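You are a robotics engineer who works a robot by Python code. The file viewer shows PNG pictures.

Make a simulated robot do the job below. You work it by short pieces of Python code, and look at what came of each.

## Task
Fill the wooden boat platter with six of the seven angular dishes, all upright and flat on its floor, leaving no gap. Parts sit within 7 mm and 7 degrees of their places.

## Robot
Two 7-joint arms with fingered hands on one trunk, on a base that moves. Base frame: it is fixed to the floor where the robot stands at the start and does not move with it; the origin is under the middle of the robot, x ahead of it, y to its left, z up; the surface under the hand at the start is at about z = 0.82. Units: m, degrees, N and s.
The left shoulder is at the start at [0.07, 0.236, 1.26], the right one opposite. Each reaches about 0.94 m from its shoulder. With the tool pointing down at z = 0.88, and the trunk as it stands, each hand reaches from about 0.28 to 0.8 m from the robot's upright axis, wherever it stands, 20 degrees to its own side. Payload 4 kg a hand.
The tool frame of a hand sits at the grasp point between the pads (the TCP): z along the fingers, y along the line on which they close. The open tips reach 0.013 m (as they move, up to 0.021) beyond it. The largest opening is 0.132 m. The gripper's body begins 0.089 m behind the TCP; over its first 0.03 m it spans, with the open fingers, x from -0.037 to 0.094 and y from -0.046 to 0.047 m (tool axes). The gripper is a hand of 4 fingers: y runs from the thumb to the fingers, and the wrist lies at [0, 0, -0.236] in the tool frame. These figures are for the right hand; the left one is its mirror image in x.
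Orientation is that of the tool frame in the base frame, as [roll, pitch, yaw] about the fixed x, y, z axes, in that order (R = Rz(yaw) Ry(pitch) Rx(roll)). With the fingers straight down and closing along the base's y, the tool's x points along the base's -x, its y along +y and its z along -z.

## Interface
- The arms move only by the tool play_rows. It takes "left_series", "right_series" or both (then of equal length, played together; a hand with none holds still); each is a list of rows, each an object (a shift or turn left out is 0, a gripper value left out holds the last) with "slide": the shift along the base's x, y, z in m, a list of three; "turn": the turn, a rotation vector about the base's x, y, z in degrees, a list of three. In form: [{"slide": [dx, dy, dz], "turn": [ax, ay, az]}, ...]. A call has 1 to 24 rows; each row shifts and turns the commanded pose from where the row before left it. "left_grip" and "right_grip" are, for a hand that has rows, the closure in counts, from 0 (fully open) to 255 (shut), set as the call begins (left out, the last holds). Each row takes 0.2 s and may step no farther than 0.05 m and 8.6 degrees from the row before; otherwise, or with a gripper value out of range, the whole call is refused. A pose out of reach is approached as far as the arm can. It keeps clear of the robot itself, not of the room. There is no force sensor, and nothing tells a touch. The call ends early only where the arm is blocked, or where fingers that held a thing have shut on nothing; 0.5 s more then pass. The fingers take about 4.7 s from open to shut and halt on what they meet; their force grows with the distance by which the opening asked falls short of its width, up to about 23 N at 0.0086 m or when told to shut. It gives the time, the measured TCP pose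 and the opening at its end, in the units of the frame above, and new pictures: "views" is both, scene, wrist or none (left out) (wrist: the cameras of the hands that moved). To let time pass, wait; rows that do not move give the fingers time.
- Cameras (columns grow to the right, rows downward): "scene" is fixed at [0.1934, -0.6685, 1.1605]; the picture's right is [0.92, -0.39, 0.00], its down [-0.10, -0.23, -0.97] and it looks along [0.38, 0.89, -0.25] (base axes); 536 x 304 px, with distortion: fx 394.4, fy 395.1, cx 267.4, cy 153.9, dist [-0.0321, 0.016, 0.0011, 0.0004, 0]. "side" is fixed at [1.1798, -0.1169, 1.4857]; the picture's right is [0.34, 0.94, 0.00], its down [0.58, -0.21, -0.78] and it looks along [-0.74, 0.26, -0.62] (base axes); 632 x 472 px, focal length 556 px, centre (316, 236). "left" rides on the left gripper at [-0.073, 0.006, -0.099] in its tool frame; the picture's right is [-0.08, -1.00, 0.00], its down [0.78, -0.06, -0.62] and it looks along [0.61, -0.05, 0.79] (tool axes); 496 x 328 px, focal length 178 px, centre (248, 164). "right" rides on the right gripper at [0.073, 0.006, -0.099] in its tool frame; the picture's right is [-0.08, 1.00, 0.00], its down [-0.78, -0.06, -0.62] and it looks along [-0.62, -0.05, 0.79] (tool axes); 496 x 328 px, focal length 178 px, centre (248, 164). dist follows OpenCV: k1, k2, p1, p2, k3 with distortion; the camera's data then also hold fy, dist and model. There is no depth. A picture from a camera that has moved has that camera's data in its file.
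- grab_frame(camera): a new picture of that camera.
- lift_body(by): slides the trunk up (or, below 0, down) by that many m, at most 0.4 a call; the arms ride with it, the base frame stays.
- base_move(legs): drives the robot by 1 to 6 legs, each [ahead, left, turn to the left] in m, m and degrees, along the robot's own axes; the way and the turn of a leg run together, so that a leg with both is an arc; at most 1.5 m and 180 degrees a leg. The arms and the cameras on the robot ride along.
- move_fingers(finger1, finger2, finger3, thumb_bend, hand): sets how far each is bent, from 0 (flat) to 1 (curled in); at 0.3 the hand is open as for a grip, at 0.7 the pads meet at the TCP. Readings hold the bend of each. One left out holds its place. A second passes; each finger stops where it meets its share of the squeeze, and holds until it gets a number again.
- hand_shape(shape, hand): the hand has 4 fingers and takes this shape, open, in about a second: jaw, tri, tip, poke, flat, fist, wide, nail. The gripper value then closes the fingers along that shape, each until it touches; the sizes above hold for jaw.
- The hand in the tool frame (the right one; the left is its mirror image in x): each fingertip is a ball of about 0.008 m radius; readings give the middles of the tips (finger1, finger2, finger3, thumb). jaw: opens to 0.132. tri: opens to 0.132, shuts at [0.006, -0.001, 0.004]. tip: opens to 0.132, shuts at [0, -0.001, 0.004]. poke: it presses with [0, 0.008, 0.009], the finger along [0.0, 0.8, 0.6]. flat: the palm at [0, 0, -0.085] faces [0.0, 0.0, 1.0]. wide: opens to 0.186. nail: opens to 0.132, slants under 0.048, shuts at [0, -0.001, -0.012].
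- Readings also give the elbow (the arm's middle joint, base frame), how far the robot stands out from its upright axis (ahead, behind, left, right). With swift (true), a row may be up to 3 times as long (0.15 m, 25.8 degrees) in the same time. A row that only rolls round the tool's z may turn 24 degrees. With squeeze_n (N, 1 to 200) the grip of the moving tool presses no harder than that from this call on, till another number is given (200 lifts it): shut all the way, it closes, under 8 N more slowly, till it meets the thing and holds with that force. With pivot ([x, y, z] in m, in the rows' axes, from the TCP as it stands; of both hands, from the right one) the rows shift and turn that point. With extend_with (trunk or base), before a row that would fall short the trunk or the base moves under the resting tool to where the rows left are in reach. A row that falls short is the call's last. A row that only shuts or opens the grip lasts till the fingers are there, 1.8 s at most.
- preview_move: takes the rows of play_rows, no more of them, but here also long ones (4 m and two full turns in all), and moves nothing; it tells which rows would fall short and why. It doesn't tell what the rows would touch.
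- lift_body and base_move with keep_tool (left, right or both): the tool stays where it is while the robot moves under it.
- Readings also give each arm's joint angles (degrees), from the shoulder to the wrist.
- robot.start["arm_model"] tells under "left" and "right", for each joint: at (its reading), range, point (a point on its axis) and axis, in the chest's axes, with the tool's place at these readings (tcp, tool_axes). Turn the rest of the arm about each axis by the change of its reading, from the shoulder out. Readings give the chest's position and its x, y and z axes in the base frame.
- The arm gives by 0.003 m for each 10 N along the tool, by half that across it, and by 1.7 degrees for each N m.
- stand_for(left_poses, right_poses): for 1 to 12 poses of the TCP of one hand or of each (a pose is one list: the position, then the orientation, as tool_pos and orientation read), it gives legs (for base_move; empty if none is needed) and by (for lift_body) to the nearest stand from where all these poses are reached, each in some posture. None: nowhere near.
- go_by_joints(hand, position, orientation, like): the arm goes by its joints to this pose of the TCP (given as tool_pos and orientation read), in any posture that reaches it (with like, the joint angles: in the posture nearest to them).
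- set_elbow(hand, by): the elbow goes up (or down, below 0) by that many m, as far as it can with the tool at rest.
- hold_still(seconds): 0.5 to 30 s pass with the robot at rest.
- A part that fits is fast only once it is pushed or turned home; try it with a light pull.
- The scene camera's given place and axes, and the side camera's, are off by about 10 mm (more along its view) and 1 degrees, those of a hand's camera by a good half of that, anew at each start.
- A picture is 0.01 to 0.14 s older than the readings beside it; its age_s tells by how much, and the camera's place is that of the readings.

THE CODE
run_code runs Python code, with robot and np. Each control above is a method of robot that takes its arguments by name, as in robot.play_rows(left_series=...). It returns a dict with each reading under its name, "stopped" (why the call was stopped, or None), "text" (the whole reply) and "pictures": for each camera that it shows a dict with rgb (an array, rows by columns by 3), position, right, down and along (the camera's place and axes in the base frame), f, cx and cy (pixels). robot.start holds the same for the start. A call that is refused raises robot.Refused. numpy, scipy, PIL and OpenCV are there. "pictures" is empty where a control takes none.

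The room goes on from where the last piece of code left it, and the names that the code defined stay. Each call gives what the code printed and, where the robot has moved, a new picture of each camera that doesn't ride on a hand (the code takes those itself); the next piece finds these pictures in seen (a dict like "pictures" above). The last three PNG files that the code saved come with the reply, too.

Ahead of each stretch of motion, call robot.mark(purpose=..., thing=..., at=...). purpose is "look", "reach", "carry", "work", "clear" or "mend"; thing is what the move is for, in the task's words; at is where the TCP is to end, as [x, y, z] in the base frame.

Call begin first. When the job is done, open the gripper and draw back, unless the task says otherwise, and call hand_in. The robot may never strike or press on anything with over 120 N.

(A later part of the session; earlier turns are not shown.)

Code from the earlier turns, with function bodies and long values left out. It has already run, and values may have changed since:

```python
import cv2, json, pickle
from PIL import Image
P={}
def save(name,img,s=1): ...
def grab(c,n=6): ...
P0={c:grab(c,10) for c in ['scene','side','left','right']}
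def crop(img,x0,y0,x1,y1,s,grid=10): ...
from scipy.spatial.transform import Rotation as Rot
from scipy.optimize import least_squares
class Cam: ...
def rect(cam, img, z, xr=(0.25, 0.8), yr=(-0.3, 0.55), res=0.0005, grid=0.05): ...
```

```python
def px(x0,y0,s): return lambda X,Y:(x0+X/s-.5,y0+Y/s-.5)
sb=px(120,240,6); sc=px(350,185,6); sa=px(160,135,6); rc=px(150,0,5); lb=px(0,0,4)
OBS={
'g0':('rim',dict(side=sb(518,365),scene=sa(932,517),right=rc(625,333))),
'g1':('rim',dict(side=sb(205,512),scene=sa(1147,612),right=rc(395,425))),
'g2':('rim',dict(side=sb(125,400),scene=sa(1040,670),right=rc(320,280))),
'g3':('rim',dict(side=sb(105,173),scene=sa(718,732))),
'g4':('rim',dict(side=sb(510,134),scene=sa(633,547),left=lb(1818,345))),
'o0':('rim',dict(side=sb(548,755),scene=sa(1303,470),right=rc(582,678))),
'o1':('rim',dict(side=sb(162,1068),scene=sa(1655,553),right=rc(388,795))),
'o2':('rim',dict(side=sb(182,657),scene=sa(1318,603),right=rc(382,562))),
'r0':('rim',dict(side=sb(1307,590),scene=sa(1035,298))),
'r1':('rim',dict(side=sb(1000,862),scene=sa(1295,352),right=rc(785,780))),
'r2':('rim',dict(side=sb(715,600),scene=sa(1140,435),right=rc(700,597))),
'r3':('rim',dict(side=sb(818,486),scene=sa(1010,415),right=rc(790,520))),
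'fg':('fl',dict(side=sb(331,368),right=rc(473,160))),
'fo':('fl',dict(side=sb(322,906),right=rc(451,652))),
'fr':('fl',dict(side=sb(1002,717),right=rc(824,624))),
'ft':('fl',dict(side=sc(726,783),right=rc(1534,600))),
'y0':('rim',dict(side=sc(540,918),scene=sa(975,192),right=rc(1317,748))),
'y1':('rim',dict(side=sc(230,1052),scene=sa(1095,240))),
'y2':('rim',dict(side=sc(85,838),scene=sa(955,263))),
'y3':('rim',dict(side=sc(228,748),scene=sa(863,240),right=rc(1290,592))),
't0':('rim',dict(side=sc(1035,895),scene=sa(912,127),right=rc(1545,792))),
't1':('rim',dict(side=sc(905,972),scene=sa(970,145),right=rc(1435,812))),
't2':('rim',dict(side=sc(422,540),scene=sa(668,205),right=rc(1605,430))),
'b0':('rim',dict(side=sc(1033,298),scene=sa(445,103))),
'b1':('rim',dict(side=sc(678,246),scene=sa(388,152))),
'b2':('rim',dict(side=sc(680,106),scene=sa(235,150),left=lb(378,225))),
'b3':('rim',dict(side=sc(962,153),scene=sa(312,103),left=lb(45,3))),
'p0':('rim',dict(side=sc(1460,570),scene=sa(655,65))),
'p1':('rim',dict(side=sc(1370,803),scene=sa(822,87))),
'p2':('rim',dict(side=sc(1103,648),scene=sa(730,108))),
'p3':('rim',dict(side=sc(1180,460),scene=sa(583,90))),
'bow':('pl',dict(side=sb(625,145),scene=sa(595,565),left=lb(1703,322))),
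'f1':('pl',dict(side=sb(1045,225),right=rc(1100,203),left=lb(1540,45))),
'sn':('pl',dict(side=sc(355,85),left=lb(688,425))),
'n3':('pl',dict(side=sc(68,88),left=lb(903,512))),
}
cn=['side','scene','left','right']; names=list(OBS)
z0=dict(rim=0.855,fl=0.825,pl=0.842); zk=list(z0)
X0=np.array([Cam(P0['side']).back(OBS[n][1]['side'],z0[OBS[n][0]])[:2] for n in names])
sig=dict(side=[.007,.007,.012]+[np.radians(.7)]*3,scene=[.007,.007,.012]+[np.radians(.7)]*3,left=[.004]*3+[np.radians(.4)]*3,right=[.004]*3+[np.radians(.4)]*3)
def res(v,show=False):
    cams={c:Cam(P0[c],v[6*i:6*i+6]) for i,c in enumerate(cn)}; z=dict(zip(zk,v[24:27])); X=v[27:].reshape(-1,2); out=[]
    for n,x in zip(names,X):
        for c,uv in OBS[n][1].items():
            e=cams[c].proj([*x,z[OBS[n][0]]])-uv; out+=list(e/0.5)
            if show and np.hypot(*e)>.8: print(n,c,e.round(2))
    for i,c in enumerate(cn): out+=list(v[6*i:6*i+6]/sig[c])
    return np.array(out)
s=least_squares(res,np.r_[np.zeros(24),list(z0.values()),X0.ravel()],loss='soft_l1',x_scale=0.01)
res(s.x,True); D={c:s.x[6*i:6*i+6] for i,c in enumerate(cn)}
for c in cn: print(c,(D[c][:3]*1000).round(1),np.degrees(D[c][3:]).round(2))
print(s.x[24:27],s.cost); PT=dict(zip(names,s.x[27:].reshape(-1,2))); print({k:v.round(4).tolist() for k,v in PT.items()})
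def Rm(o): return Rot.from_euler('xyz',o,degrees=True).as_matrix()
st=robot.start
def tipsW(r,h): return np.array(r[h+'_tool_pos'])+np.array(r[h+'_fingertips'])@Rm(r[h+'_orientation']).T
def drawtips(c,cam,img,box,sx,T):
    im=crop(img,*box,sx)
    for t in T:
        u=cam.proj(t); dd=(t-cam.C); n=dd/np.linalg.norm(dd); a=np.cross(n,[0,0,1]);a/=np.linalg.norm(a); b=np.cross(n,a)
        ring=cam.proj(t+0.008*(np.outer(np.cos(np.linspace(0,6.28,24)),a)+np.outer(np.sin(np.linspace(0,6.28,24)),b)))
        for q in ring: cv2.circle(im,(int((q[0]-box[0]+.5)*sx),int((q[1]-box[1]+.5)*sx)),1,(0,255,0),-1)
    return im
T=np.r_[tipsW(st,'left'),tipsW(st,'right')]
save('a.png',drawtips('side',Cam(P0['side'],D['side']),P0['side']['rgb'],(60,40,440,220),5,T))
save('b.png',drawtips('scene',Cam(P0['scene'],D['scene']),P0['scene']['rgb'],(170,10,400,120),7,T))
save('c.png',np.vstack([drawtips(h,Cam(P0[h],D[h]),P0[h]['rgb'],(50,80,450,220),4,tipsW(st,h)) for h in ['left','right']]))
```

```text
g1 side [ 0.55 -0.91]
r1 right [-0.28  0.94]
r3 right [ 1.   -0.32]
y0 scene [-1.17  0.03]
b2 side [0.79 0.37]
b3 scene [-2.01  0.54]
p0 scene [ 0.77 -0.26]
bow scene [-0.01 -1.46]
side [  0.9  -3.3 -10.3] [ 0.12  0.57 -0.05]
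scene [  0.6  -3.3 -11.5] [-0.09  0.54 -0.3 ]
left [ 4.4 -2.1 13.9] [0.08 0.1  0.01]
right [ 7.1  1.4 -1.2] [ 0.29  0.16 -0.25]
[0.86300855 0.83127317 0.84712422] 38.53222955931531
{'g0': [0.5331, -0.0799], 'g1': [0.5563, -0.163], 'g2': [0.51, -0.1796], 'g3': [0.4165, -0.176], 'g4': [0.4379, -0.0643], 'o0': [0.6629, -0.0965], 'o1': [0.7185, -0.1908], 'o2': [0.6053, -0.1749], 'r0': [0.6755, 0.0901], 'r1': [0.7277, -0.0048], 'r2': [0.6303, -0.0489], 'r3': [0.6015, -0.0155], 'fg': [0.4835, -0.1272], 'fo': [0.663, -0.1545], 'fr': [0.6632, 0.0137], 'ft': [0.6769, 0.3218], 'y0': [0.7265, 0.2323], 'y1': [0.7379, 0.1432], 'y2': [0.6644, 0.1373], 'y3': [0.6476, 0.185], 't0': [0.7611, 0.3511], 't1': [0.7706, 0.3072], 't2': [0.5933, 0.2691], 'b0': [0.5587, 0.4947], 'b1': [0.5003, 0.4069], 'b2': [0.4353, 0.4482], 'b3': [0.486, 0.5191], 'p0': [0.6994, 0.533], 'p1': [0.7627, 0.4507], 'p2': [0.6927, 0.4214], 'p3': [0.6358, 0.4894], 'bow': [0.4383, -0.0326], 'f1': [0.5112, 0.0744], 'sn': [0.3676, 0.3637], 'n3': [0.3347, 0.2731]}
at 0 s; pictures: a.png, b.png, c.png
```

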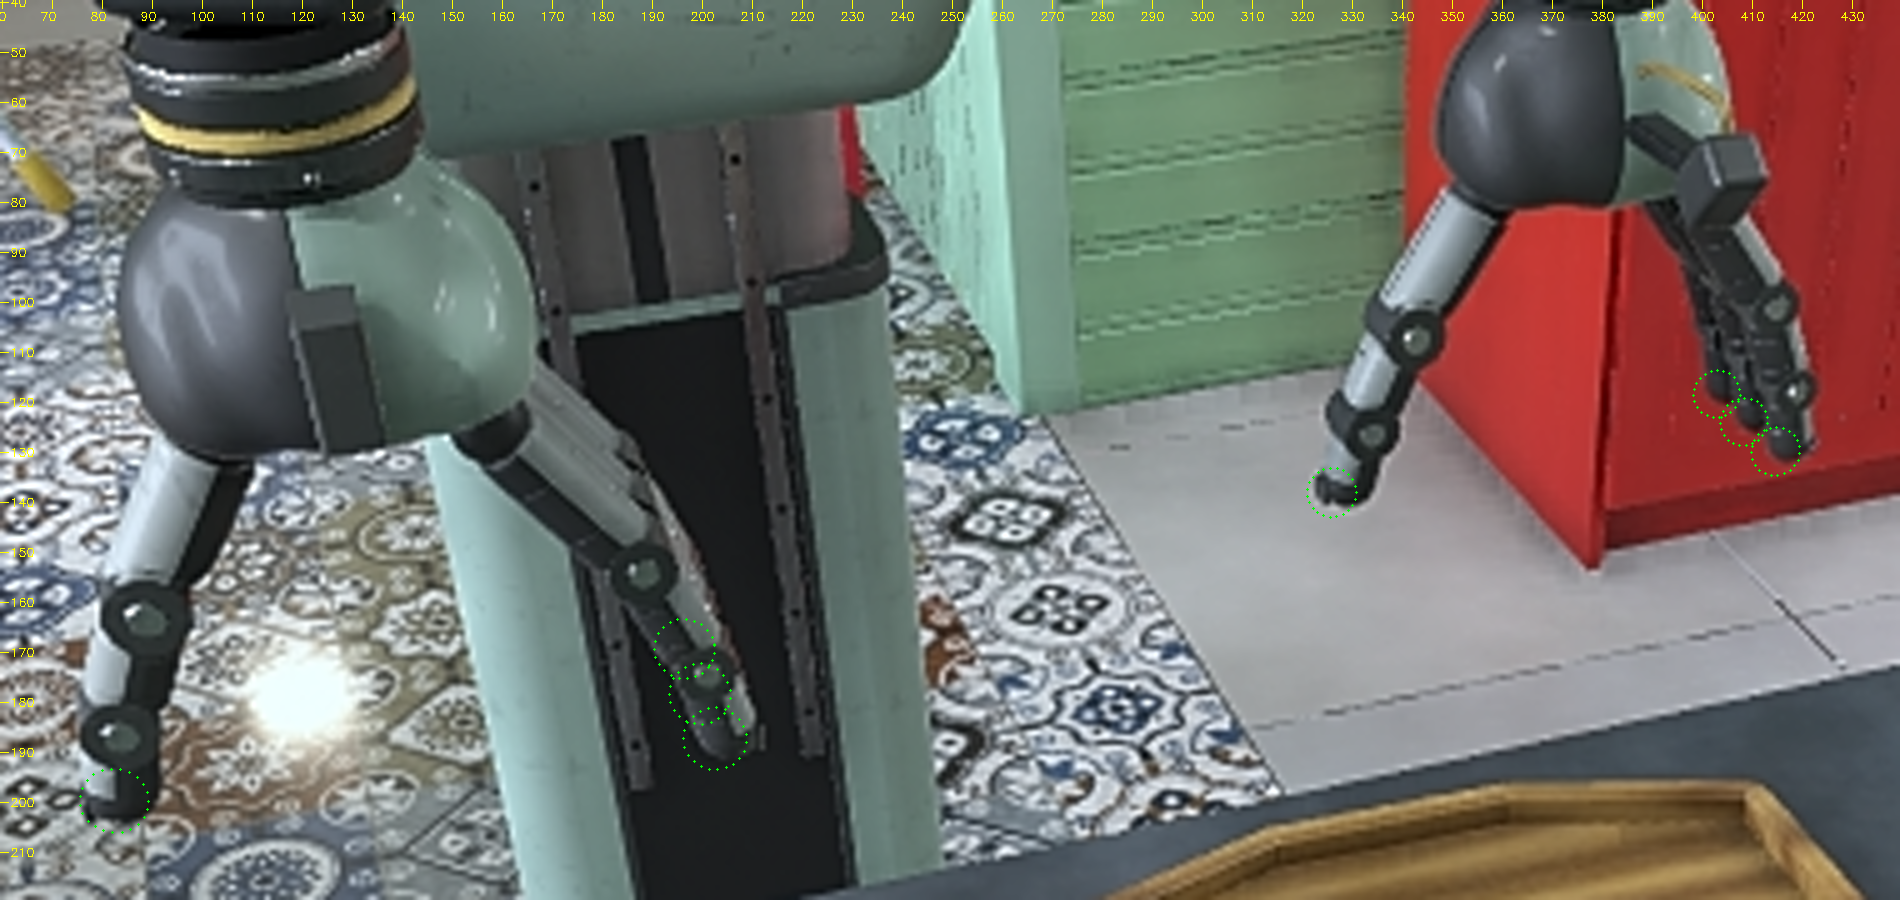

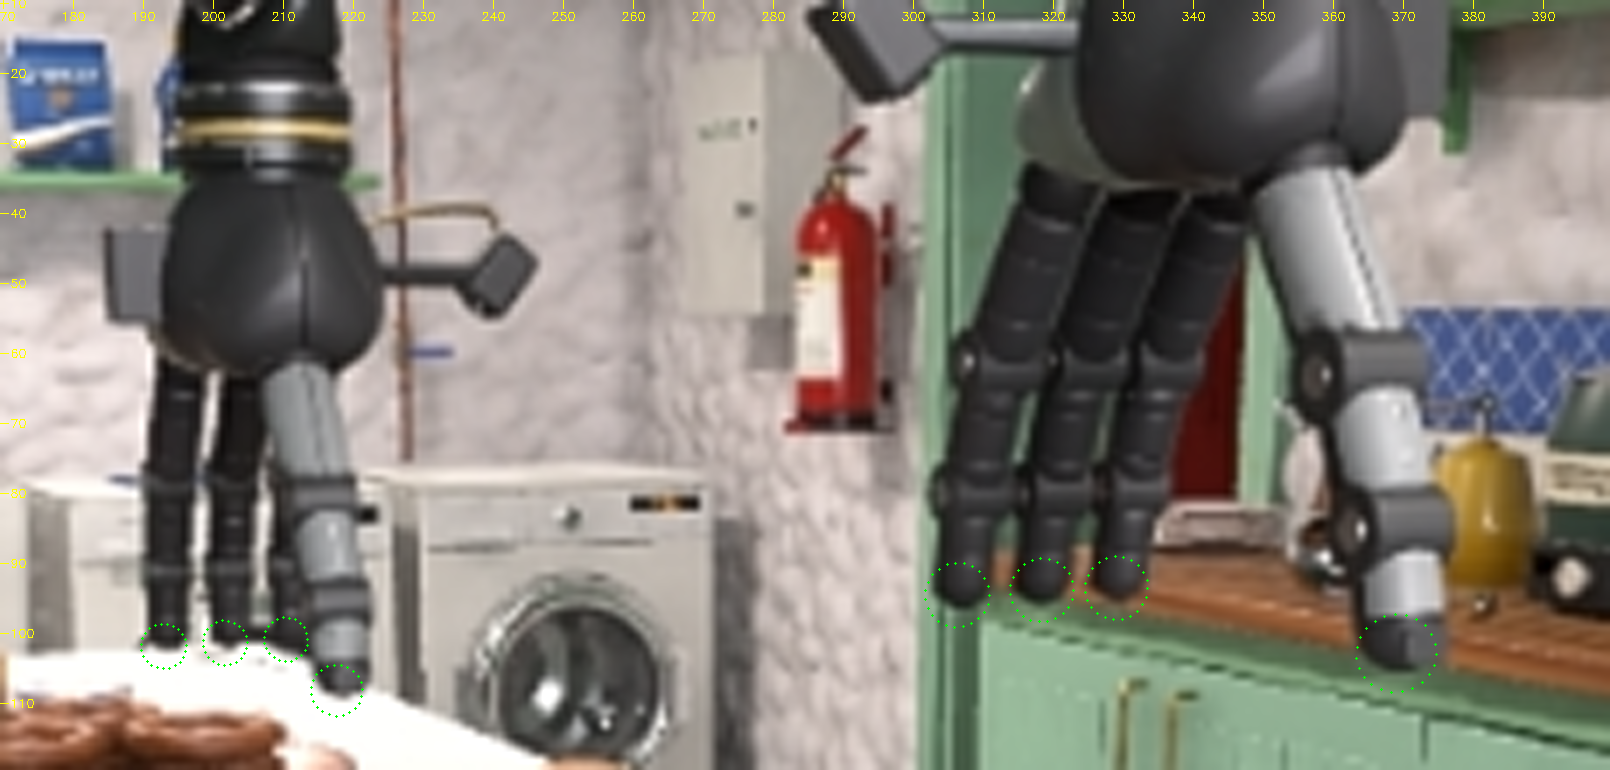

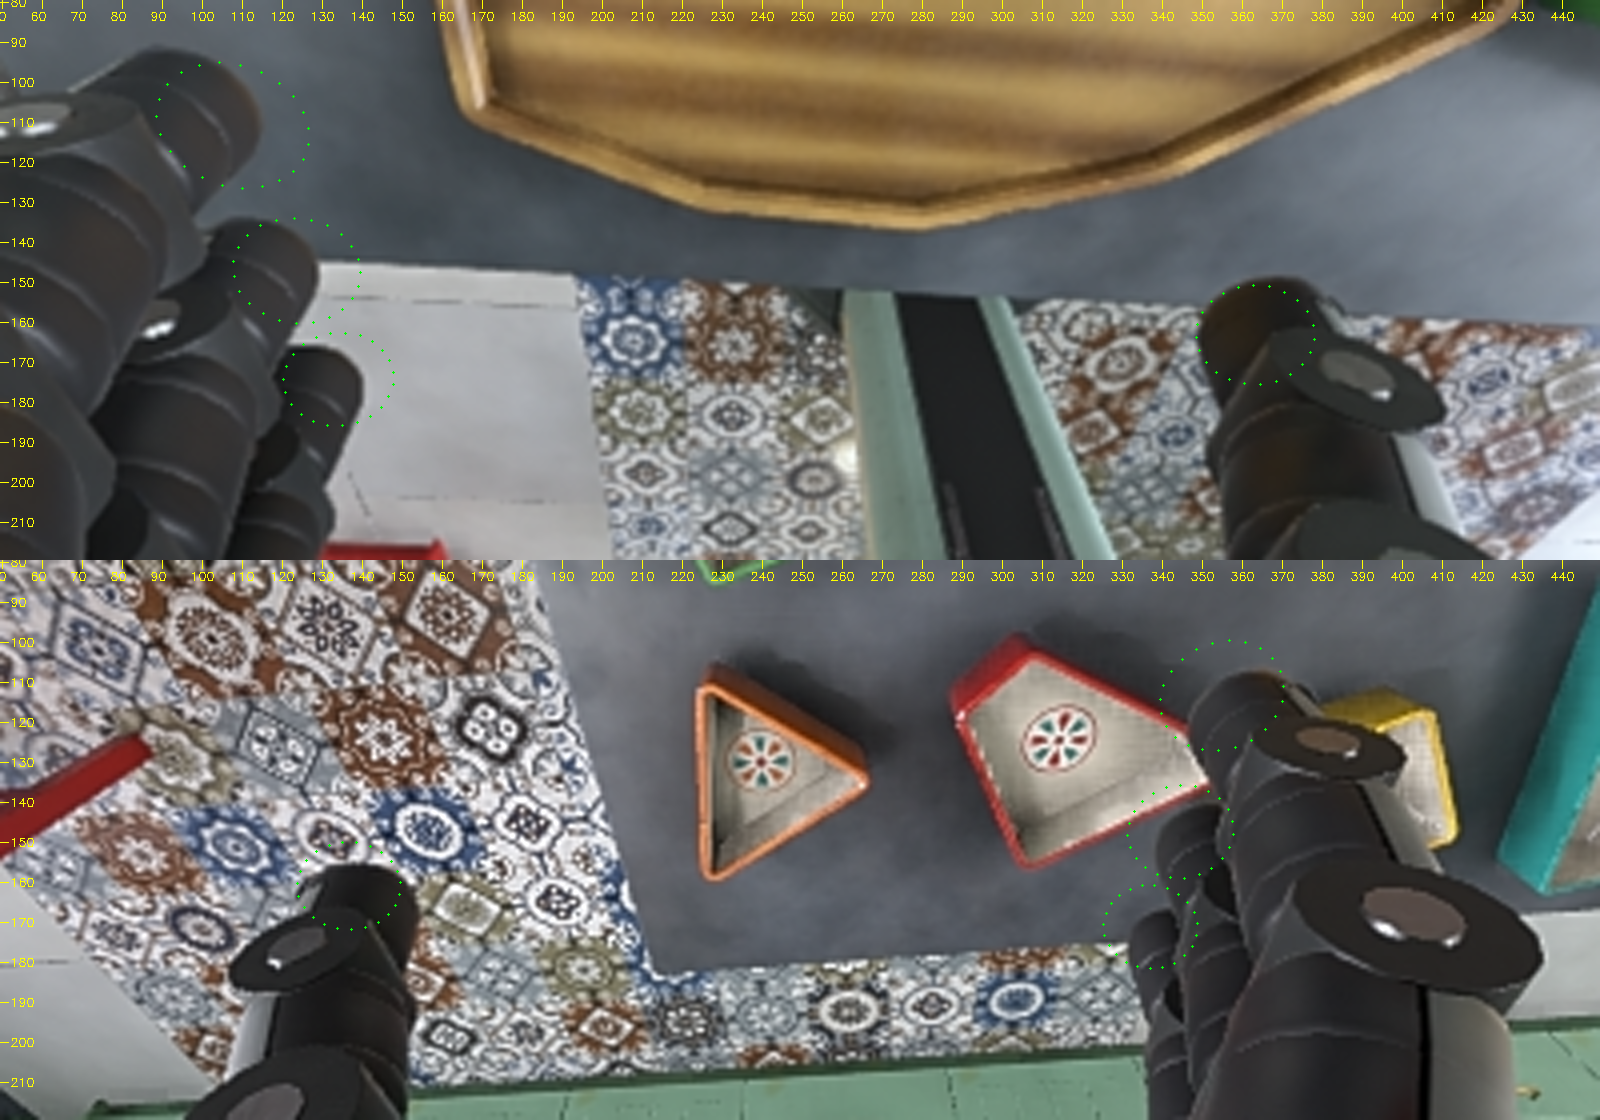

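```python
s5=px(60,40,5); s7=px(170,10,7)
TO=[('side','left',3,s5(1337,485),1.),('side','left',0,s5(1783,440),1.),('side','right',3,s5(118,793),1.),('side','right',2,s5(717,730),1.),
('scene','right',0,s7(962,582),1.2),('scene','right',1,s7(1041,577),1.2),('scene','right',2,s7(1117,574),1.2),('scene','right',3,s7(1402,638),1.2),
('scene','left',2,s7(166,632),1.),('scene','left',1,s7(230,629),1.),('scene','left',3,s7(342,674),1.),
('left','left',0,(97,108),3),('left','left',1,(115,145),3),('left','left',2,(129,175),3),('left','left',3,(366,161),3),
('right','right',0,(364,121),3),('right','right',1,(352,151),3),('right','right',2,(343,176),3),('right','right',3,(139,166),3)]
def res2(v,show=False):
    out=list(res(v,show)); cams={c:Cam(P0[c],v[6*i:6*i+6]) for i,c in enumerate(cn)}
    for c,h,i,uv,sg in TO:
        e=cams[c].proj(tipsW(st,h)[i]+[0,0,v[-2]*0])-uv; out+=list(e/sg)
        if show: print(c,h,i,e.round(1))
    return np.array(out)
s=least_squares(res2,s.x,loss='soft_l1',x_scale=0.01,f_scale=2)
res2(s.x,True); D={c:s.x[6*i:6*i+6] for i,c in enumerate(cn)}
for c in cn: print(c,(D[c][:3]*1000).round(1),np.degrees(D[c][3:]).round(2))
print(s.x[24:27],s.cost); PT=dict(zip(names,s.x[27:].reshape(-1,2))); ZZ=s.x[24:27]
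save('a.png',crop(P0['side']['rgb'],210,185,460,295,7))
save('b.png',crop(P0['scene']['rgb'],165,160,285,245,13))
save('c.png',rect(Cam(P0['side'],D['side']),P0['side']['rgb'],ZZ[0]))
```

```text
g1 side [ 0.55 -0.79]
r1 right [-0.14  0.95]
r3 right [ 1.07 -0.37]
y0 scene [-1.1  0. ]
b3 scene [-1.88  0.52]
p0 scene [ 0.76 -0.31]
bow scene [-0.05 -1.32]
side left 3 [ 0.3 -0.1]
side left 0 [0.1 0.7]
side right 3 [ 0.2 -0.2]
side right 2 [0.8 0. ]
scene right 0 [-0.2 -0.3]
scene right 1 [ 0.6 -0.3]
scene right 2 [ 0.3 -0.1]
scene right 3 [-0.5 -0.5]
scene left 2 [0.4 0.4]
scene left 1 [0.  0.4]
scene left 3 [-0.   0.5]
left left 0 [1.2 0.4]
left left 1 [0.9 1.6]
left left 2 [-1.4 -0.1]
left left 3 [-0.4  2.3]
right right 0 [-2.5 -2.4]
right right 1 [-1.7  1.4]
right right 2 [-1.   0.1]
right right 3 [-0.1  0. ]
side [ 0.2 -2.  -8.3] [ 0.19  0.66 -0.04]
scene [ -0.1   0.8 -14.1] [-0.07  0.57 -0.29]
left [ 5.8 -1.8 18.9] [-0.15  0.08 -0.  ]
right [ 3.9 -2.1  1.2] [ 0.23  0.02 -0.27]
[0.85890043 0.82710339 0.84286361] 53.035392575441335
at 0 s; pictures: a.png, b.png, c.png
```

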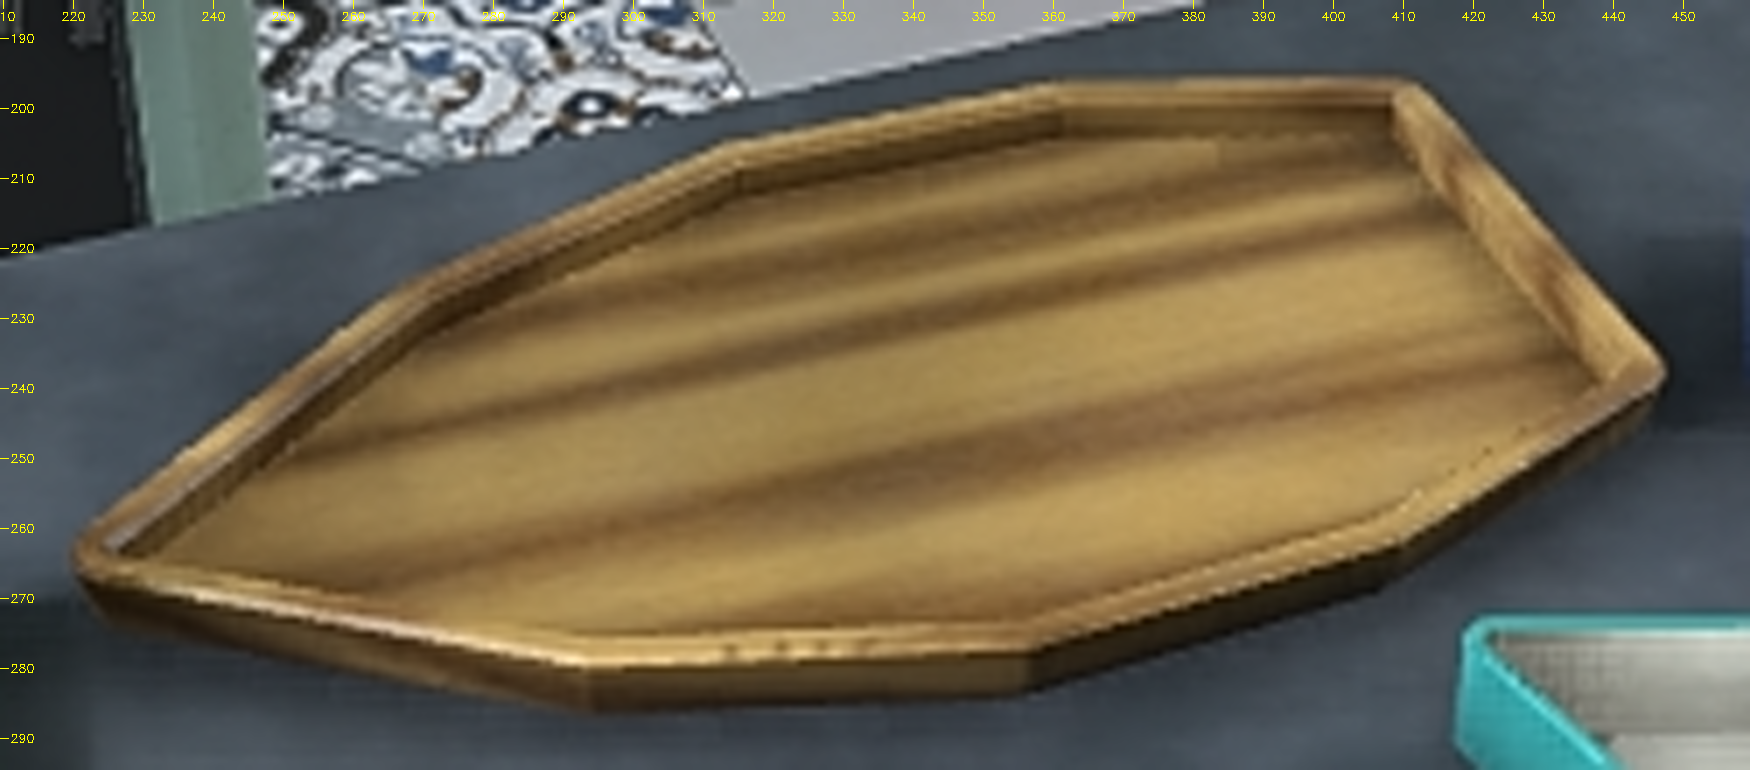

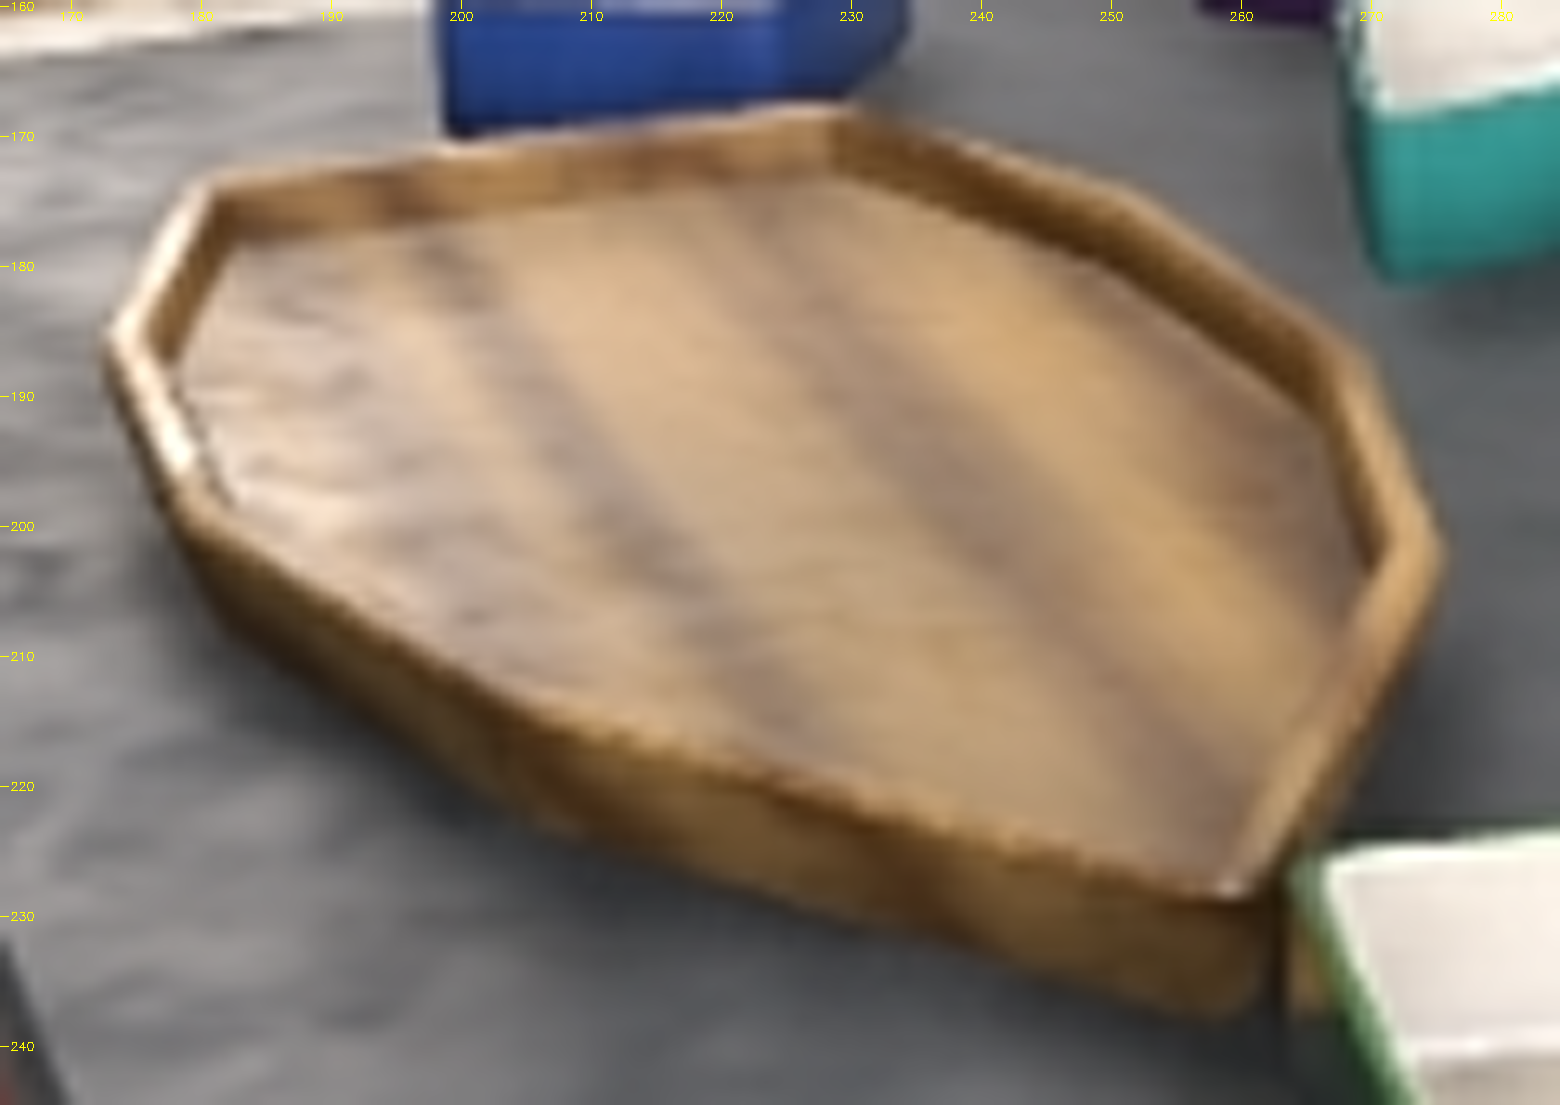

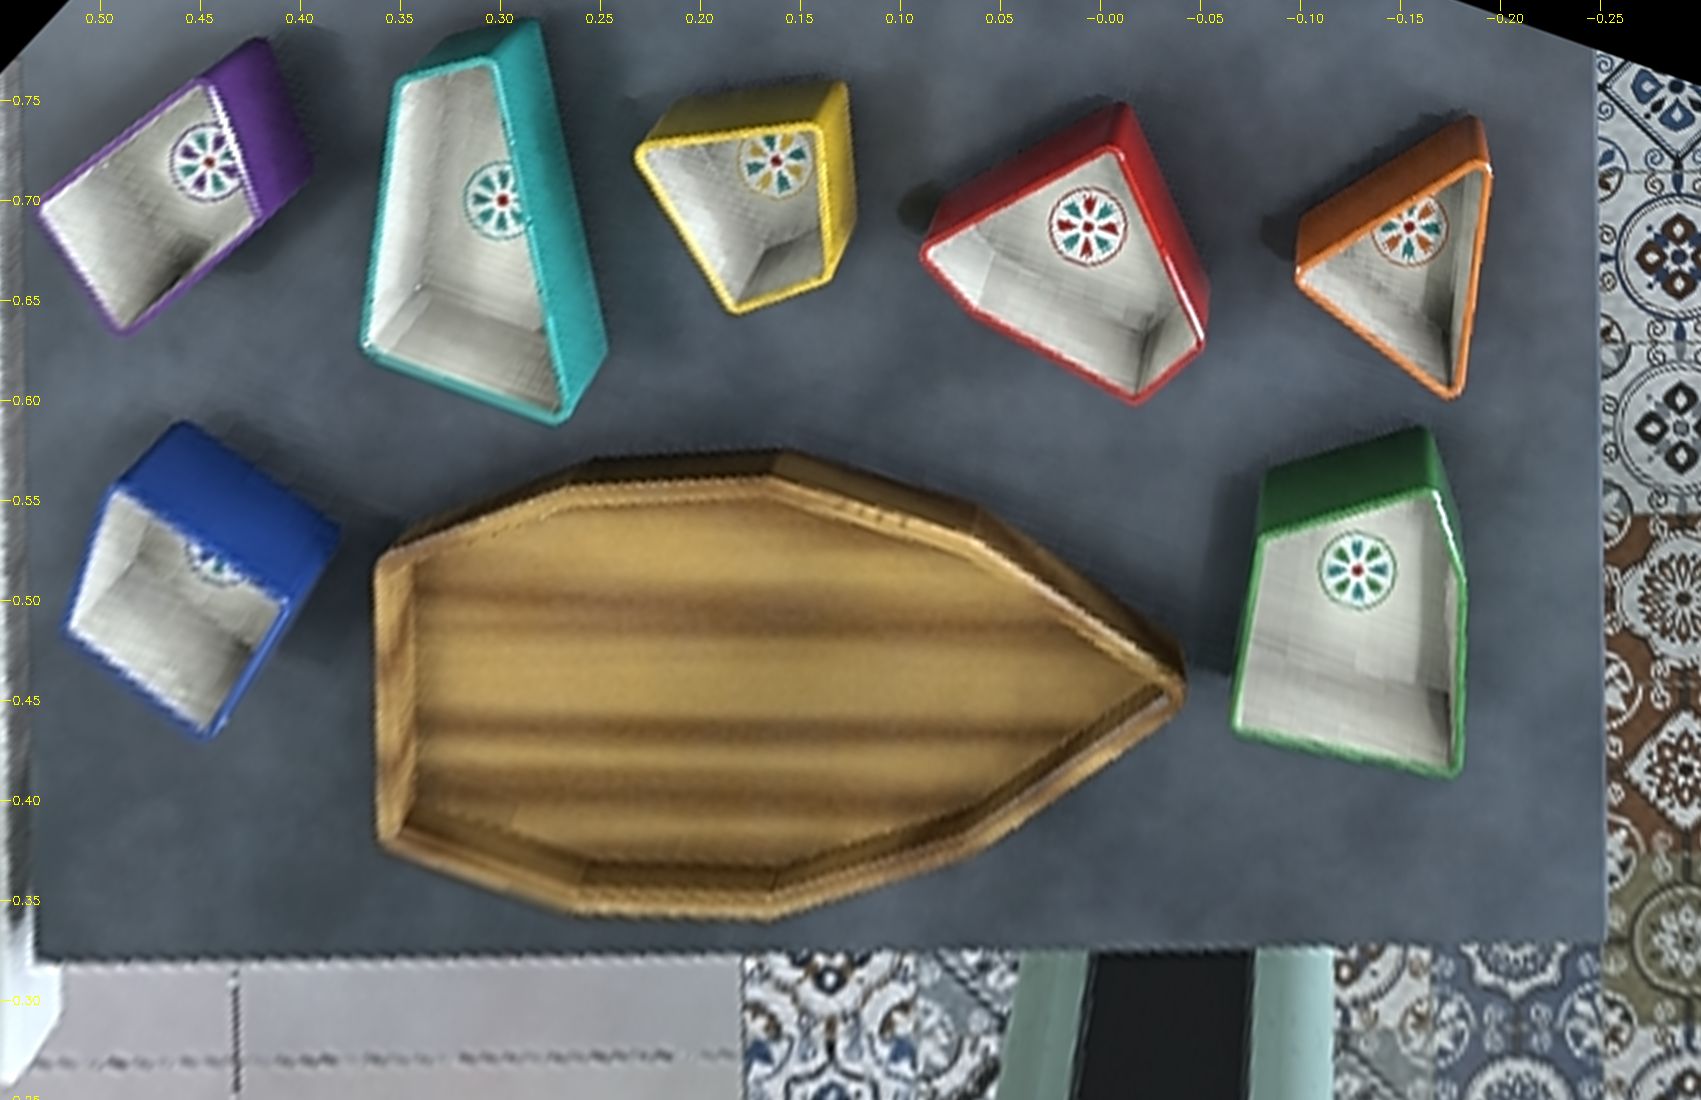

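```python
from scipy.ndimage import map_coordinates
def r2w(L): 
    a=np.array([(0.8-Y*.0005,0.55-X*.0005) for X,Y in L]); 
    ar=np.sum(a[:,0]*np.roll(a[:,1],-1)-a[:,1]*np.roll(a[:,0],-1)); return a if ar>0 else a[::-1].copy()
POLY=dict(purple=r2w([(36,210),(208,73),(268,217),(122,340)]),teal=r2w([(396,78),(495,52),(572,431),(385,366),(357,350)]),
yellow=r2w([(630,145),(823,120),(833,283),(733,318)]),red=r2w([(917,253),(1122,137),(1208,346),(1135,408),(970,314)]),
orange=r2w([(1290,280),(1495,148),(1462,410)]),blue=r2w([(113,482),(293,602),(208,744),(60,634)]),green=r2w([(1257,537),(1440,482),(1467,578),(1462,780),(1229,735)]))
def normals(p):
    e=np.roll(p,-1,0)-p; L=np.linalg.norm(e,axis=1); t=e/L[:,None]; return t,np.c_[t[:,1],-t[:,0]],L
def offs(p,d):
    t,n,L=normals(p); n0=np.roll(n,1,0); return p+d*(n+n0)/(1+(n*n0).sum(1))[:,None]
def angles(p):
    t,n,L=normals(p); t0=np.roll(t,1,0); return 180-np.degrees(np.arctan2(t0[:,0]*t[:,1]-t0[:,1]*t[:,0],(t*t0).sum(1)))
def area(p): return .5*np.sum(p[:,0]*np.roll(p[:,1],-1)-p[:,1]*np.roll(p[:,0],-1))
cs=Cam(P0['side'],D['side'])
po=r2w([(375,557),(565,485),(770,476),(975,535),(1203,692),(972,853),(772,921),(567,915),(376,843)])
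po=cs.back(cs.proj(np.c_[po,np.full(9,ZZ[0])]),0.845)[:,:2]
PL=offs(po,-0.010)
for k,p in list(POLY.items())+[('PL',PL)]: print(k,(normals(p)[2]*1000).round(1),angles(p).round(1),round(area(p)*1e4,1))
print(PL)
```

```text
purple [ 95.5  78.  109.9  77.9] [ 83.4 107.5  74.1  95.1] 78.2
teal [ 16.1  99.  193.4  51.2 137.4] [111.6 169.4  59.3  86.8 112.9] 127.9
yellow [ 53.   81.7  97.3 100.7] [101.5 105.8  86.1  66.6] 65.8
red [ 94.9  47.9 113.  117.8  40.4] [160.7 110.  108.   82.9  78.5] 103.4
orange [132.  121.9 107.8] [60.1 50.  69.9] 61.7
blue [ 92.2  82.7 108.2  80.5] [107.4  84.3  92.8  75.5] 80.1
green [118.7 101.   49.9  95.5 100. ] [ 92.9  80.5 162.9  89.  114.8] 136.3
PL [ 95.7 101.3 104.7 128.  125.4 105.7 101.6  95.3 132.3] [110.9 161.  159.5 163.9  69.4 161.5 161.4 161.8 110.6] 606.4
[[ 0.36773529  0.36256675]
 [ 0.33396582  0.27298385]
 [ 0.33100168  0.17170899]
 [ 0.36471173  0.07256178]
 [ 0.43791583 -0.03247019]
 [ 0.50902833  0.07080147]
 [ 0.53827313  0.17241476]
 [ 0.53381651  0.2739267 ]
 [ 0.50005127  0.36302939]]
at 0 s; pictures: none, as the robot has not moved
```

```python
from scipy.sparse import lil_matrix
# ---------- model state ----------
M={}
for c in cn: M['cam_'+c]=D[c].copy()
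DN=list(POLY)
for k in DN:
    c=POLY[k].mean(0); M['shape_'+k]=(POLY[k]-c).ravel(); M['pose_'+k+'0']=np.r_[c,0.]
M['zt']=np.array([0.823]); M['dish']=np.array([0.037,0.004,0.002,0.002])  # H, T, colour drop, bottom radius
M['shape_PL']=np.array([0.066,0.0895,0.100,0.191,0.1036,0.291,0.072,0.395]); M['pose_PL0']=np.array([0.434,0.363,np.radians(0.5)])
M['plat']=np.array([0.022,0.006,0.010,0.004,0.004,0.010]) # Hp, floor, W top, chamfer w, chamfer h, W bottom
def shape(M,k):
    s=M['shape_'+k]
    if k!='PL': return s.reshape(-1,2)
    w0,l1,w1,l2,w2,l3,w3,l4=s
    return np.array([(-w0,0),(-w1,-l1),(-w2,-l2),(-w3,-l3),(0,-l4),(w3,-l3),(w2,-l2),(w1,-l1),(w0,0)])
def pose(M,key):
    p=M['pose_'+key]
    if len(p)==3:
        z=M['zt'][0]+(M['plat'][1] if key.endswith('p') else 0)
        return Rot.from_rotvec([0,0,p[2]]).as_matrix(),np.array([p[0],p[1],z])
    return Rot.from_rotvec([p[4],p[5],0]).as_matrix()@Rot.from_rotvec([0,0,p[2]]).as_matrix(),np.array([p[0],p[1],p[3]])
def prof(M,ty):  # offset (outward), height, radius
    H,T,e,rb=M['dish']; Hp,F,W,cw,ch,Wb=M['plat']
    return {'to':(-T/2,H-T/2,T/2),'ti':(-T/2,H-T/2,T/2),'tc':(-T,H-e,0),'bo':(-rb,rb,rb),
            'Pto':(W-.001,Hp-.001,.001),'Ptc':(W-.0003,Hp-.0003,0),'Pbo':(Wb,0,0),'Pfl':(0,F,0),'Pch':(0,Hp-ch,0)}[ty]
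VIEWS=[]
def addview(name,c,p,objs,w=1.,mask=None):
    v=dict(name=name,c=c,p=p,objs=objs,w=w,mask=mask,meas=[]); 
    for i,o in enumerate(VIEWS):
        if o['name']==name: VIEWS[i]=v; return v
    VIEWS.append(v); return v
def vcam(M,v):
    d=M['cam_'+v['c']]+M.get('dv_'+v['name'],0); cam=Cam(v['p'],d)
    if 'f_'+v['c'] in M: cam.f*=1+M['f_'+v['c']][0]; cam.fy*=1+M['f_'+v['c']][0]
    return cam
def inside(p,q,m=0):
    t,n,L=normals(p); return (((q[...,None,:]-p)*n).sum(-1)).max(-1)<m
def occluded(M,v,cam,X,skip):
    oc=np.zeros(len(X),bool); d=cam.C-X
    for k,key in v['objs'].items():
        if k==skip: continue
        R,t=pose(M,key); o=(X-t)@R; dd=d@R; p=shape(M,k); tt,n,L=normals(p)
        if k=='PL':
            h=M['plat'][0]+.001; s=(h-o[:,2])/dd[:,2]; q=o[:,:2]+dd[:,:2]*s[:,None]
            oc|=(s>0)&(inside(p,o[:,:2],.004)!=inside(p,q,np.where(inside(p,o[:,:2],.004),0,0.013))); continue
        N=np.r_[np.c_[n,np.zeros(len(n))],[[0,0,1],[0,0,-1]]]; b=np.r_[(n*p).sum(1),M['dish'][0],0]+0.0015
        num=b-o@N.T; den=dd@N.T; 
        with np.errstate(divide='ignore',invalid='ignore'): r=num/den
        lo=np.maximum(np.where(den<0,r,-9).max(1),0); hi=np.minimum(np.where(den>0,r,9).min(1),1)
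        oc|=lo<hi
    return oc
def edges(M,v,cam,k,key,step=2.5):
    R,t=pose(M,key); p=shape(M,k); tt,n,L=normals(p); Cl=(cam.C-t)@R; an=angles(p)
    for i in range(len(p)):
        outer=(Cl[:2]-p[i])@n[i]
        if k=='PL': tys=['Pbo','Ptc'] if outer>0.06 else (['Pto','Pfl','Pch'] if outer<-0.06 else (['Pto'] if outer<0 else []))
        else: tys=['bo','ti'] if outer>0 else (['to','tc'] if outer<-.004 else ['to','ti'])
        m0=0.003+0.007/np.tan(np.radians(an[i]/2)); m1=0.003+0.007/np.tan(np.radians(an[(i+1)%len(p)]/2))
        if L[i]<m0+m1+.001: continue
        for ty in tys:
            o,h,r=prof(M,ty); A=np.r_[p[i]+n[i]*o,h]@R.T+t; u=np.r_[tt[i],0]@R.T; nw=np.r_[n[i],0]@R.T
            e=np.array([A+u*m0,A+u*(L[i]-m1)])
            if ((e-cam.C)@cam.R[2]).min()<0.02: continue
            e2=cam.proj(e); ns=int(np.clip(np.linalg.norm(e2[1]-e2[0])/step,2,30))
            X=A+np.outer(np.linspace(m0,L[i]-m1,ns),u)
            m=np.cross(u,A-cam.C); m/=np.linalg.norm(m); sg=1 if m@nw>0 else -1   # m*sg : outward in picture
            rr={'to':r,'ti':-r,'bo':r,'Pto':r}.get(ty,0)
            yield i,ty,X+m*sg*rr,m*sg,sg
HUE=dict(purple=(.35,.15,.55),teal=(.15,.6,.6),yellow=(.8,.68,.12),red=(.7,.12,.13),orange=(.85,.42,.14),blue=(.13,.25,.62),green=(.22,.55,.24),PL=(.62,.46,.24))
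def chroma(c): return c-c.mean(-1,keepdims=True)
def measure(M,v,rng=2.,only=None):
    cam=vcam(M,v); img=v['p']['rgbf']; Hh,Ww=img.shape[:2]; out=[m for m in v['meas'] if only is not None and m['k'] not in only]
    for k,key in v['objs'].items():
        if only is not None and k not in only: continue
        hv=chroma(np.array(HUE[k])); hv/=np.linalg.norm(hv)
        for i,ty,X,m,sg in edges(M,v,cam,k,key):
            uv=cam.proj(X); tg=uv[-1]-uv[0]; tg/=np.linalg.norm(tg); nn=np.array([tg[1],-tg[0]]); dv=(cam.proj(X+m*.001)-uv)@nn
            if dv.mean()<0: nn=-nn
            ppm=abs(dv.mean())
            ok=(uv[:,0]>4)&(uv[:,0]<Ww-5)&(uv[:,1]>4)&(uv[:,1]<Hh-5)&~occluded(M,v,cam,X,k)
            if v['mask'] is not None: ok&=v['mask'][np.clip(uv[:,1].round().astype(int),0,Hh-1),np.clip(uv[:,0].round().astype(int),0,Ww-1)]==0
            if not ok.any(): continue
            uv=uv[ok]; ts=np.arange(-rng-2.5,rng+2.51,.25)
            q=uv[:,None,None,:]+ts[None,:,None,None]*nn+np.array([-1,0,1])[None,None,:,None]*tg
            pr=cv2.remap(img,q[...,0].reshape(len(uv),-1).astype(np.float32),q[...,1].reshape(len(uv),-1).astype(np.float32),cv2.INTER_CUBIC,borderMode=cv2.BORDER_REPLICATE).reshape(len(uv),len(ts),3,3).mean(2)
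            ch=chroma(pr)@hv; lum=pr.mean(-1)
            if ty in('to','Pto'): f=-ch
            elif ty in('bo','Pbo'): f=-ch/(lum+25)*100
            elif ty in('ti','tc'): f=ch*.5-pr[...,np.argmin(HUE[k])]
            elif ty=='Ptc': f=-lum
            elif ty=='Pfl': f=-lum
            elif ty=='Pch': f=lum
            g=np.zeros_like(f); g[:,2:-2]=f[:,4:]-f[:,:-4]; pts=[]
            for j in range(len(uv)):
                idx=np.where(abs(ts)<=rng)[0]; b=idx[np.argmax(g[j,idx])]
                if b in(idx[0],idx[-1]) or g[j,b]<(6 if ty not in('ti','tc') else 20): continue
                if k!='PL':
                    bb=b+(4 if ty in('ti','tc') else -4); cc=chroma(pr[j,bb])
                    if cc@hv<8 or cc@hv/np.linalg.norm(cc)<.8: continue
                w=np.clip(g[j,b-5:b+6]-.5*g[j,b],0,None); t0=(w*ts[b-5:b+6]).sum()/w.sum()
                pts.append(uv[j]+t0*nn)
            if len(pts)>=2: out.append(dict(k=k,key=key,i=i,ty=ty,uv=np.array(pts),sg=sg,ppm=ppm))
    v['meas']=out
TW={'to':1,'ti':1,'tc':1,'bo':.5,'Pto':1,'Ptc':.6,'Pbo':.4,'Pfl':.7,'Pch':.6}
def vres(M,v,raw=False):
    cam=vcam(M,v); out=[]; cache={}; bias=M.get('bias_'+v['c'],np.zeros(2))
    for m in v['meas']:
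        if m['key'] not in cache:
            R,t=pose(M,m['key']); p=shape(M,m['k']); tt,n,L=normals(p); cache[m['key']]=(R,t,p,tt,n)
        R,t,p,tt,n=cache[m['key']]; i=m['i']; ty=m['ty']; o,h,r=prof(M,ty)
        A=R@np.array([p[i,0]+n[i,0]*o,p[i,1]+n[i,1]*o,h])+t-cam.C; u=R[:,0]*tt[i,0]+R[:,1]*tt[i,1]
        d=cam.ray(m['uv']); c=d@np.array([[0,u[2],-u[1]],[-u[2],0,u[0]],[u[1],-u[0],0]]); c/=np.sqrt((c*c).sum(1))[:,None]  # u x d
        e=(-(c@A)*m['sg']-{'to':r,'ti':-r,'bo':r,'Pto':r}.get(ty,0))*1000*m['ppm']
        if ty in('to','bo','Pto','Pbo'): e=e-bias[0]
        elif ty in('ti','tc'): e=e-bias[1]
        out.append(e if raw else e*TW[ty]*v['w']/0.5)
    return out if raw else (np.concatenate(out) if out else np.zeros(0))
PRI={}; EXTRA=[]
def solve(M,keys,views,it=6,extra=True,verbose=False):
    sz=[len(M[k]) for k in keys]; ix=np.r_[0,np.cumsum(sz)]
    def dep(v,k):
        if k.startswith(('cam_','bias_','f_')): return k.split('_',1)[1]==v['c']
        if k.startswith('dv_'): return k[3:]==v['name']
        if k.startswith('pose_'): return any(m['key']==k[5:] for m in v['meas'])
        if k.startswith('shape_'): return any(m['k']==k[6:] for m in v['meas'])
        return k in('zt','dish','plat')
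    for _ in range(it):
        Hs=np.zeros((ix[-1],ix[-1])); g=np.zeros(ix[-1]); cost=0
        blocks=[(lambda M,v=v:vres(M,v),lambda k,v=v:dep(v,k),1.) for v in views]+([(f,d,3.) for f,d in EXTRA] if extra else [])
        for f,dp,sc_ in blocks:
            r=f(M)
            if not len(r): continue
            J=np.zeros((len(r),ix[-1]))
            for a,k in enumerate(keys):
                if not dp(k): continue
                for j in range(sz[a]):
                    M[k][j]+=1e-6; J[:,ix[a]+j]=(f(M)-r)/1e-6; M[k][j]-=1e-6
            w=1/(1+(r/sc_)**2); Hs+=J.T@(J*w[:,None]); g+=J.T@(r*w); cost+=np.log1p((r/sc_)**2).sum()
        for a,k in enumerate(keys):
            mu,sg=PRI.get(k,(M[k],0.05)); sg=np.ones(sz[a])*sg
            Hs[ix[a]:ix[a+1],ix[a]:ix[a+1]]+=np.diag(1/sg**2); g[ix[a]:ix[a+1]]+=(M[k]-mu)/sg**2
        dx=-np.linalg.solve(Hs,g)
        for a,k in enumerate(keys): M[k]=M[k]+dx[ix[a]:ix[a+1]]
    sd=np.sqrt(np.diag(np.linalg.inv(Hs)))
    return cost,{k:sd[ix[a]:ix[a+1]] for a,k in enumerate(keys)}
def overlay(M,v,box=None,s=4,meas=True):
    img=v['p']['rgb']; box=box or (0,0,img.shape[1],img.shape[0]); im=crop(img,*box,s,20); cam=vcam(M,v)
    f=lambda q:(int(round((q[0]-box[0]+.5)*s*16-8)),int(round((q[1]-box[1]+.5)*s*16-8)))
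    for k,key in v['objs'].items():
        for i,ty,X,m,sg in edges(M,v,cam,k,key):
            uv=np.clip(cam.proj(X),-3000,3000); oc=occluded(M,v,cam,X,k)
            for a in range(len(uv)-1):
                if not(oc[a] or oc[a+1]): cv2.line(im,f(uv[a]),f(uv[a+1]),(255,0,255),1,cv2.LINE_AA,4)
    if meas:
        for m in v['meas']:
            for q in m['uv']: cv2.circle(im,f(q),20,(0,255,0),-1,cv2.LINE_AA,4)
    return im
o0={k:k+'0' for k in DN+['PL']}
for c in cn:
    mk=None
    if c=='right':
        mk=np.zeros((328,496),np.uint8); cv2.fillPoly(mk,[np.array([(343,118),(360,103),(380,108),(405,125),(415,155),(440,175),(440,328),(320,328),(328,170)])],1)
    addview(c+'0',c,P0[c],dict(o0),mask=mk); M['bias_'+c]=np.zeros(2); PRI['bias_'+c]=(np.zeros(2),.15)
    PRI['cam_'+c]=(np.zeros(6),np.array(sig[c])*[1,1,1 if c in('side','scene') else 2.5,1,1,1])
PRI['dish']=(M['dish'].copy(),np.array([.005,.001,.001,.001])); PRI['plat']=(M['plat'].copy(),.003)
def tipres(M):
    return np.concatenate([(Cam(P0[c],M['cam_'+c]).proj(tipsW(st,h)[i])-uv)/sg for c,h,i,uv,sg in TO])
EXTRA.append((tipres,lambda k:k.startswith('cam_')))
import time; t0=time.time()
for rng in (3,2,1.5):
    for v in VIEWS: measure(M,v,rng)
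    cost,sd=solve(M,list(M),VIEWS,3); print(cost,sum(len(vres(M,v)) for v in VIEWS),time.time()-t0)
def report():
    for c in cn: print(c,(M['cam_'+c][:3]*1000).round(1),np.degrees(M['cam_'+c][3:]).round(2),M['bias_'+c].round(2))
    for k in('zt','dish','plat'): print(k,(M[k]*1000).round(1))
    for k in DN+['PL']:
        p=shape(M,k); print(k,(normals(p)[2]*1000).round(1),angles(p).round(1),M['pose_'+k+'0'].round(4))
report()
save('a.png',overlay(M,VIEWS[0],(120,185,610,445),4)); save('b.png',overlay(M,VIEWS[1],(160,135,450,290),6)); save('c.png',np.vstack([overlay(M,VIEWS[2],(0,0,496,170),4),overlay(M,VIEWS[3],(0,0,496,180),4)]))
```

```text
1349.6209309211442 2957 4.662365674972534
923.5708334561369 2974 9.18761682510376
689.6334610256771 2927 13.61712121963501
side [ 0.6 -3.  -7.4] [ 0.28  0.73 -0.11] [ 0.01 -0.08]
scene [-2.5 -1.  -9.8] [ 0.05  0.41 -0.15] [0.29 0.41]
left [ 5.5 -1.  19.3] [-0.49 -0.16 -0.22] [0.18 0.02]
right [ 5.1 -0.   0.8] [ 0.03  0.16 -0.13] [ 0.16 -0.  ]
zt [825.5]
dish [35.5  4.1  2.   3.1]
plat [18.9  6.  10.7  4.   2.   7.4]
purple [101.   81.9 115.7  84.4] [ 83.2 107.5  75.3  94. ] [0.6962 0.4694 0.    ]
teal [ 11.7 106.4 193.8  54.8 135.9] [120.7 161.3  59.1  88.3 110.6] [ 6.734e-01  3.280e-01 -4.000e-04]
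yellow [ 54.1  80.1 105.8 101.8] [102.9 109.2  83.7  64.2] [ 6.930e-01  1.716e-01 -1.000e-04]
red [ 95.6  47.3 113.5 117.8  44.4] [162.3 109.9 107.1  85.5  75.1] [6.548e-01 1.530e-02 2.000e-04]
orange [136.4 127.8 112.5] [60.9 50.3 68.9] [ 6.617e-01 -1.570e-01 -1.000e-04]
blue [ 94.   85.9 112.9  85.3] [110.   83.   94.4  72.6] [ 4.949e-01  4.644e-01 -2.000e-04]
green [122.   99.   52.6  91.7 100.9] [ 92.1  79.4 160.8  92.4 115.3] [ 4.890e-01 -1.351e-01 -2.000e-04]
PL [ 96.3  99.5 104.7 126.3 126.3 104.7  99.5  96.3 132.9] [109.  163.3 161.2 161.9  69.3 161.9 161.2 163.3 109. ] [0.4337 0.3616 0.0061]
at 0 s; pictures: a.png, b.png, c.png
```

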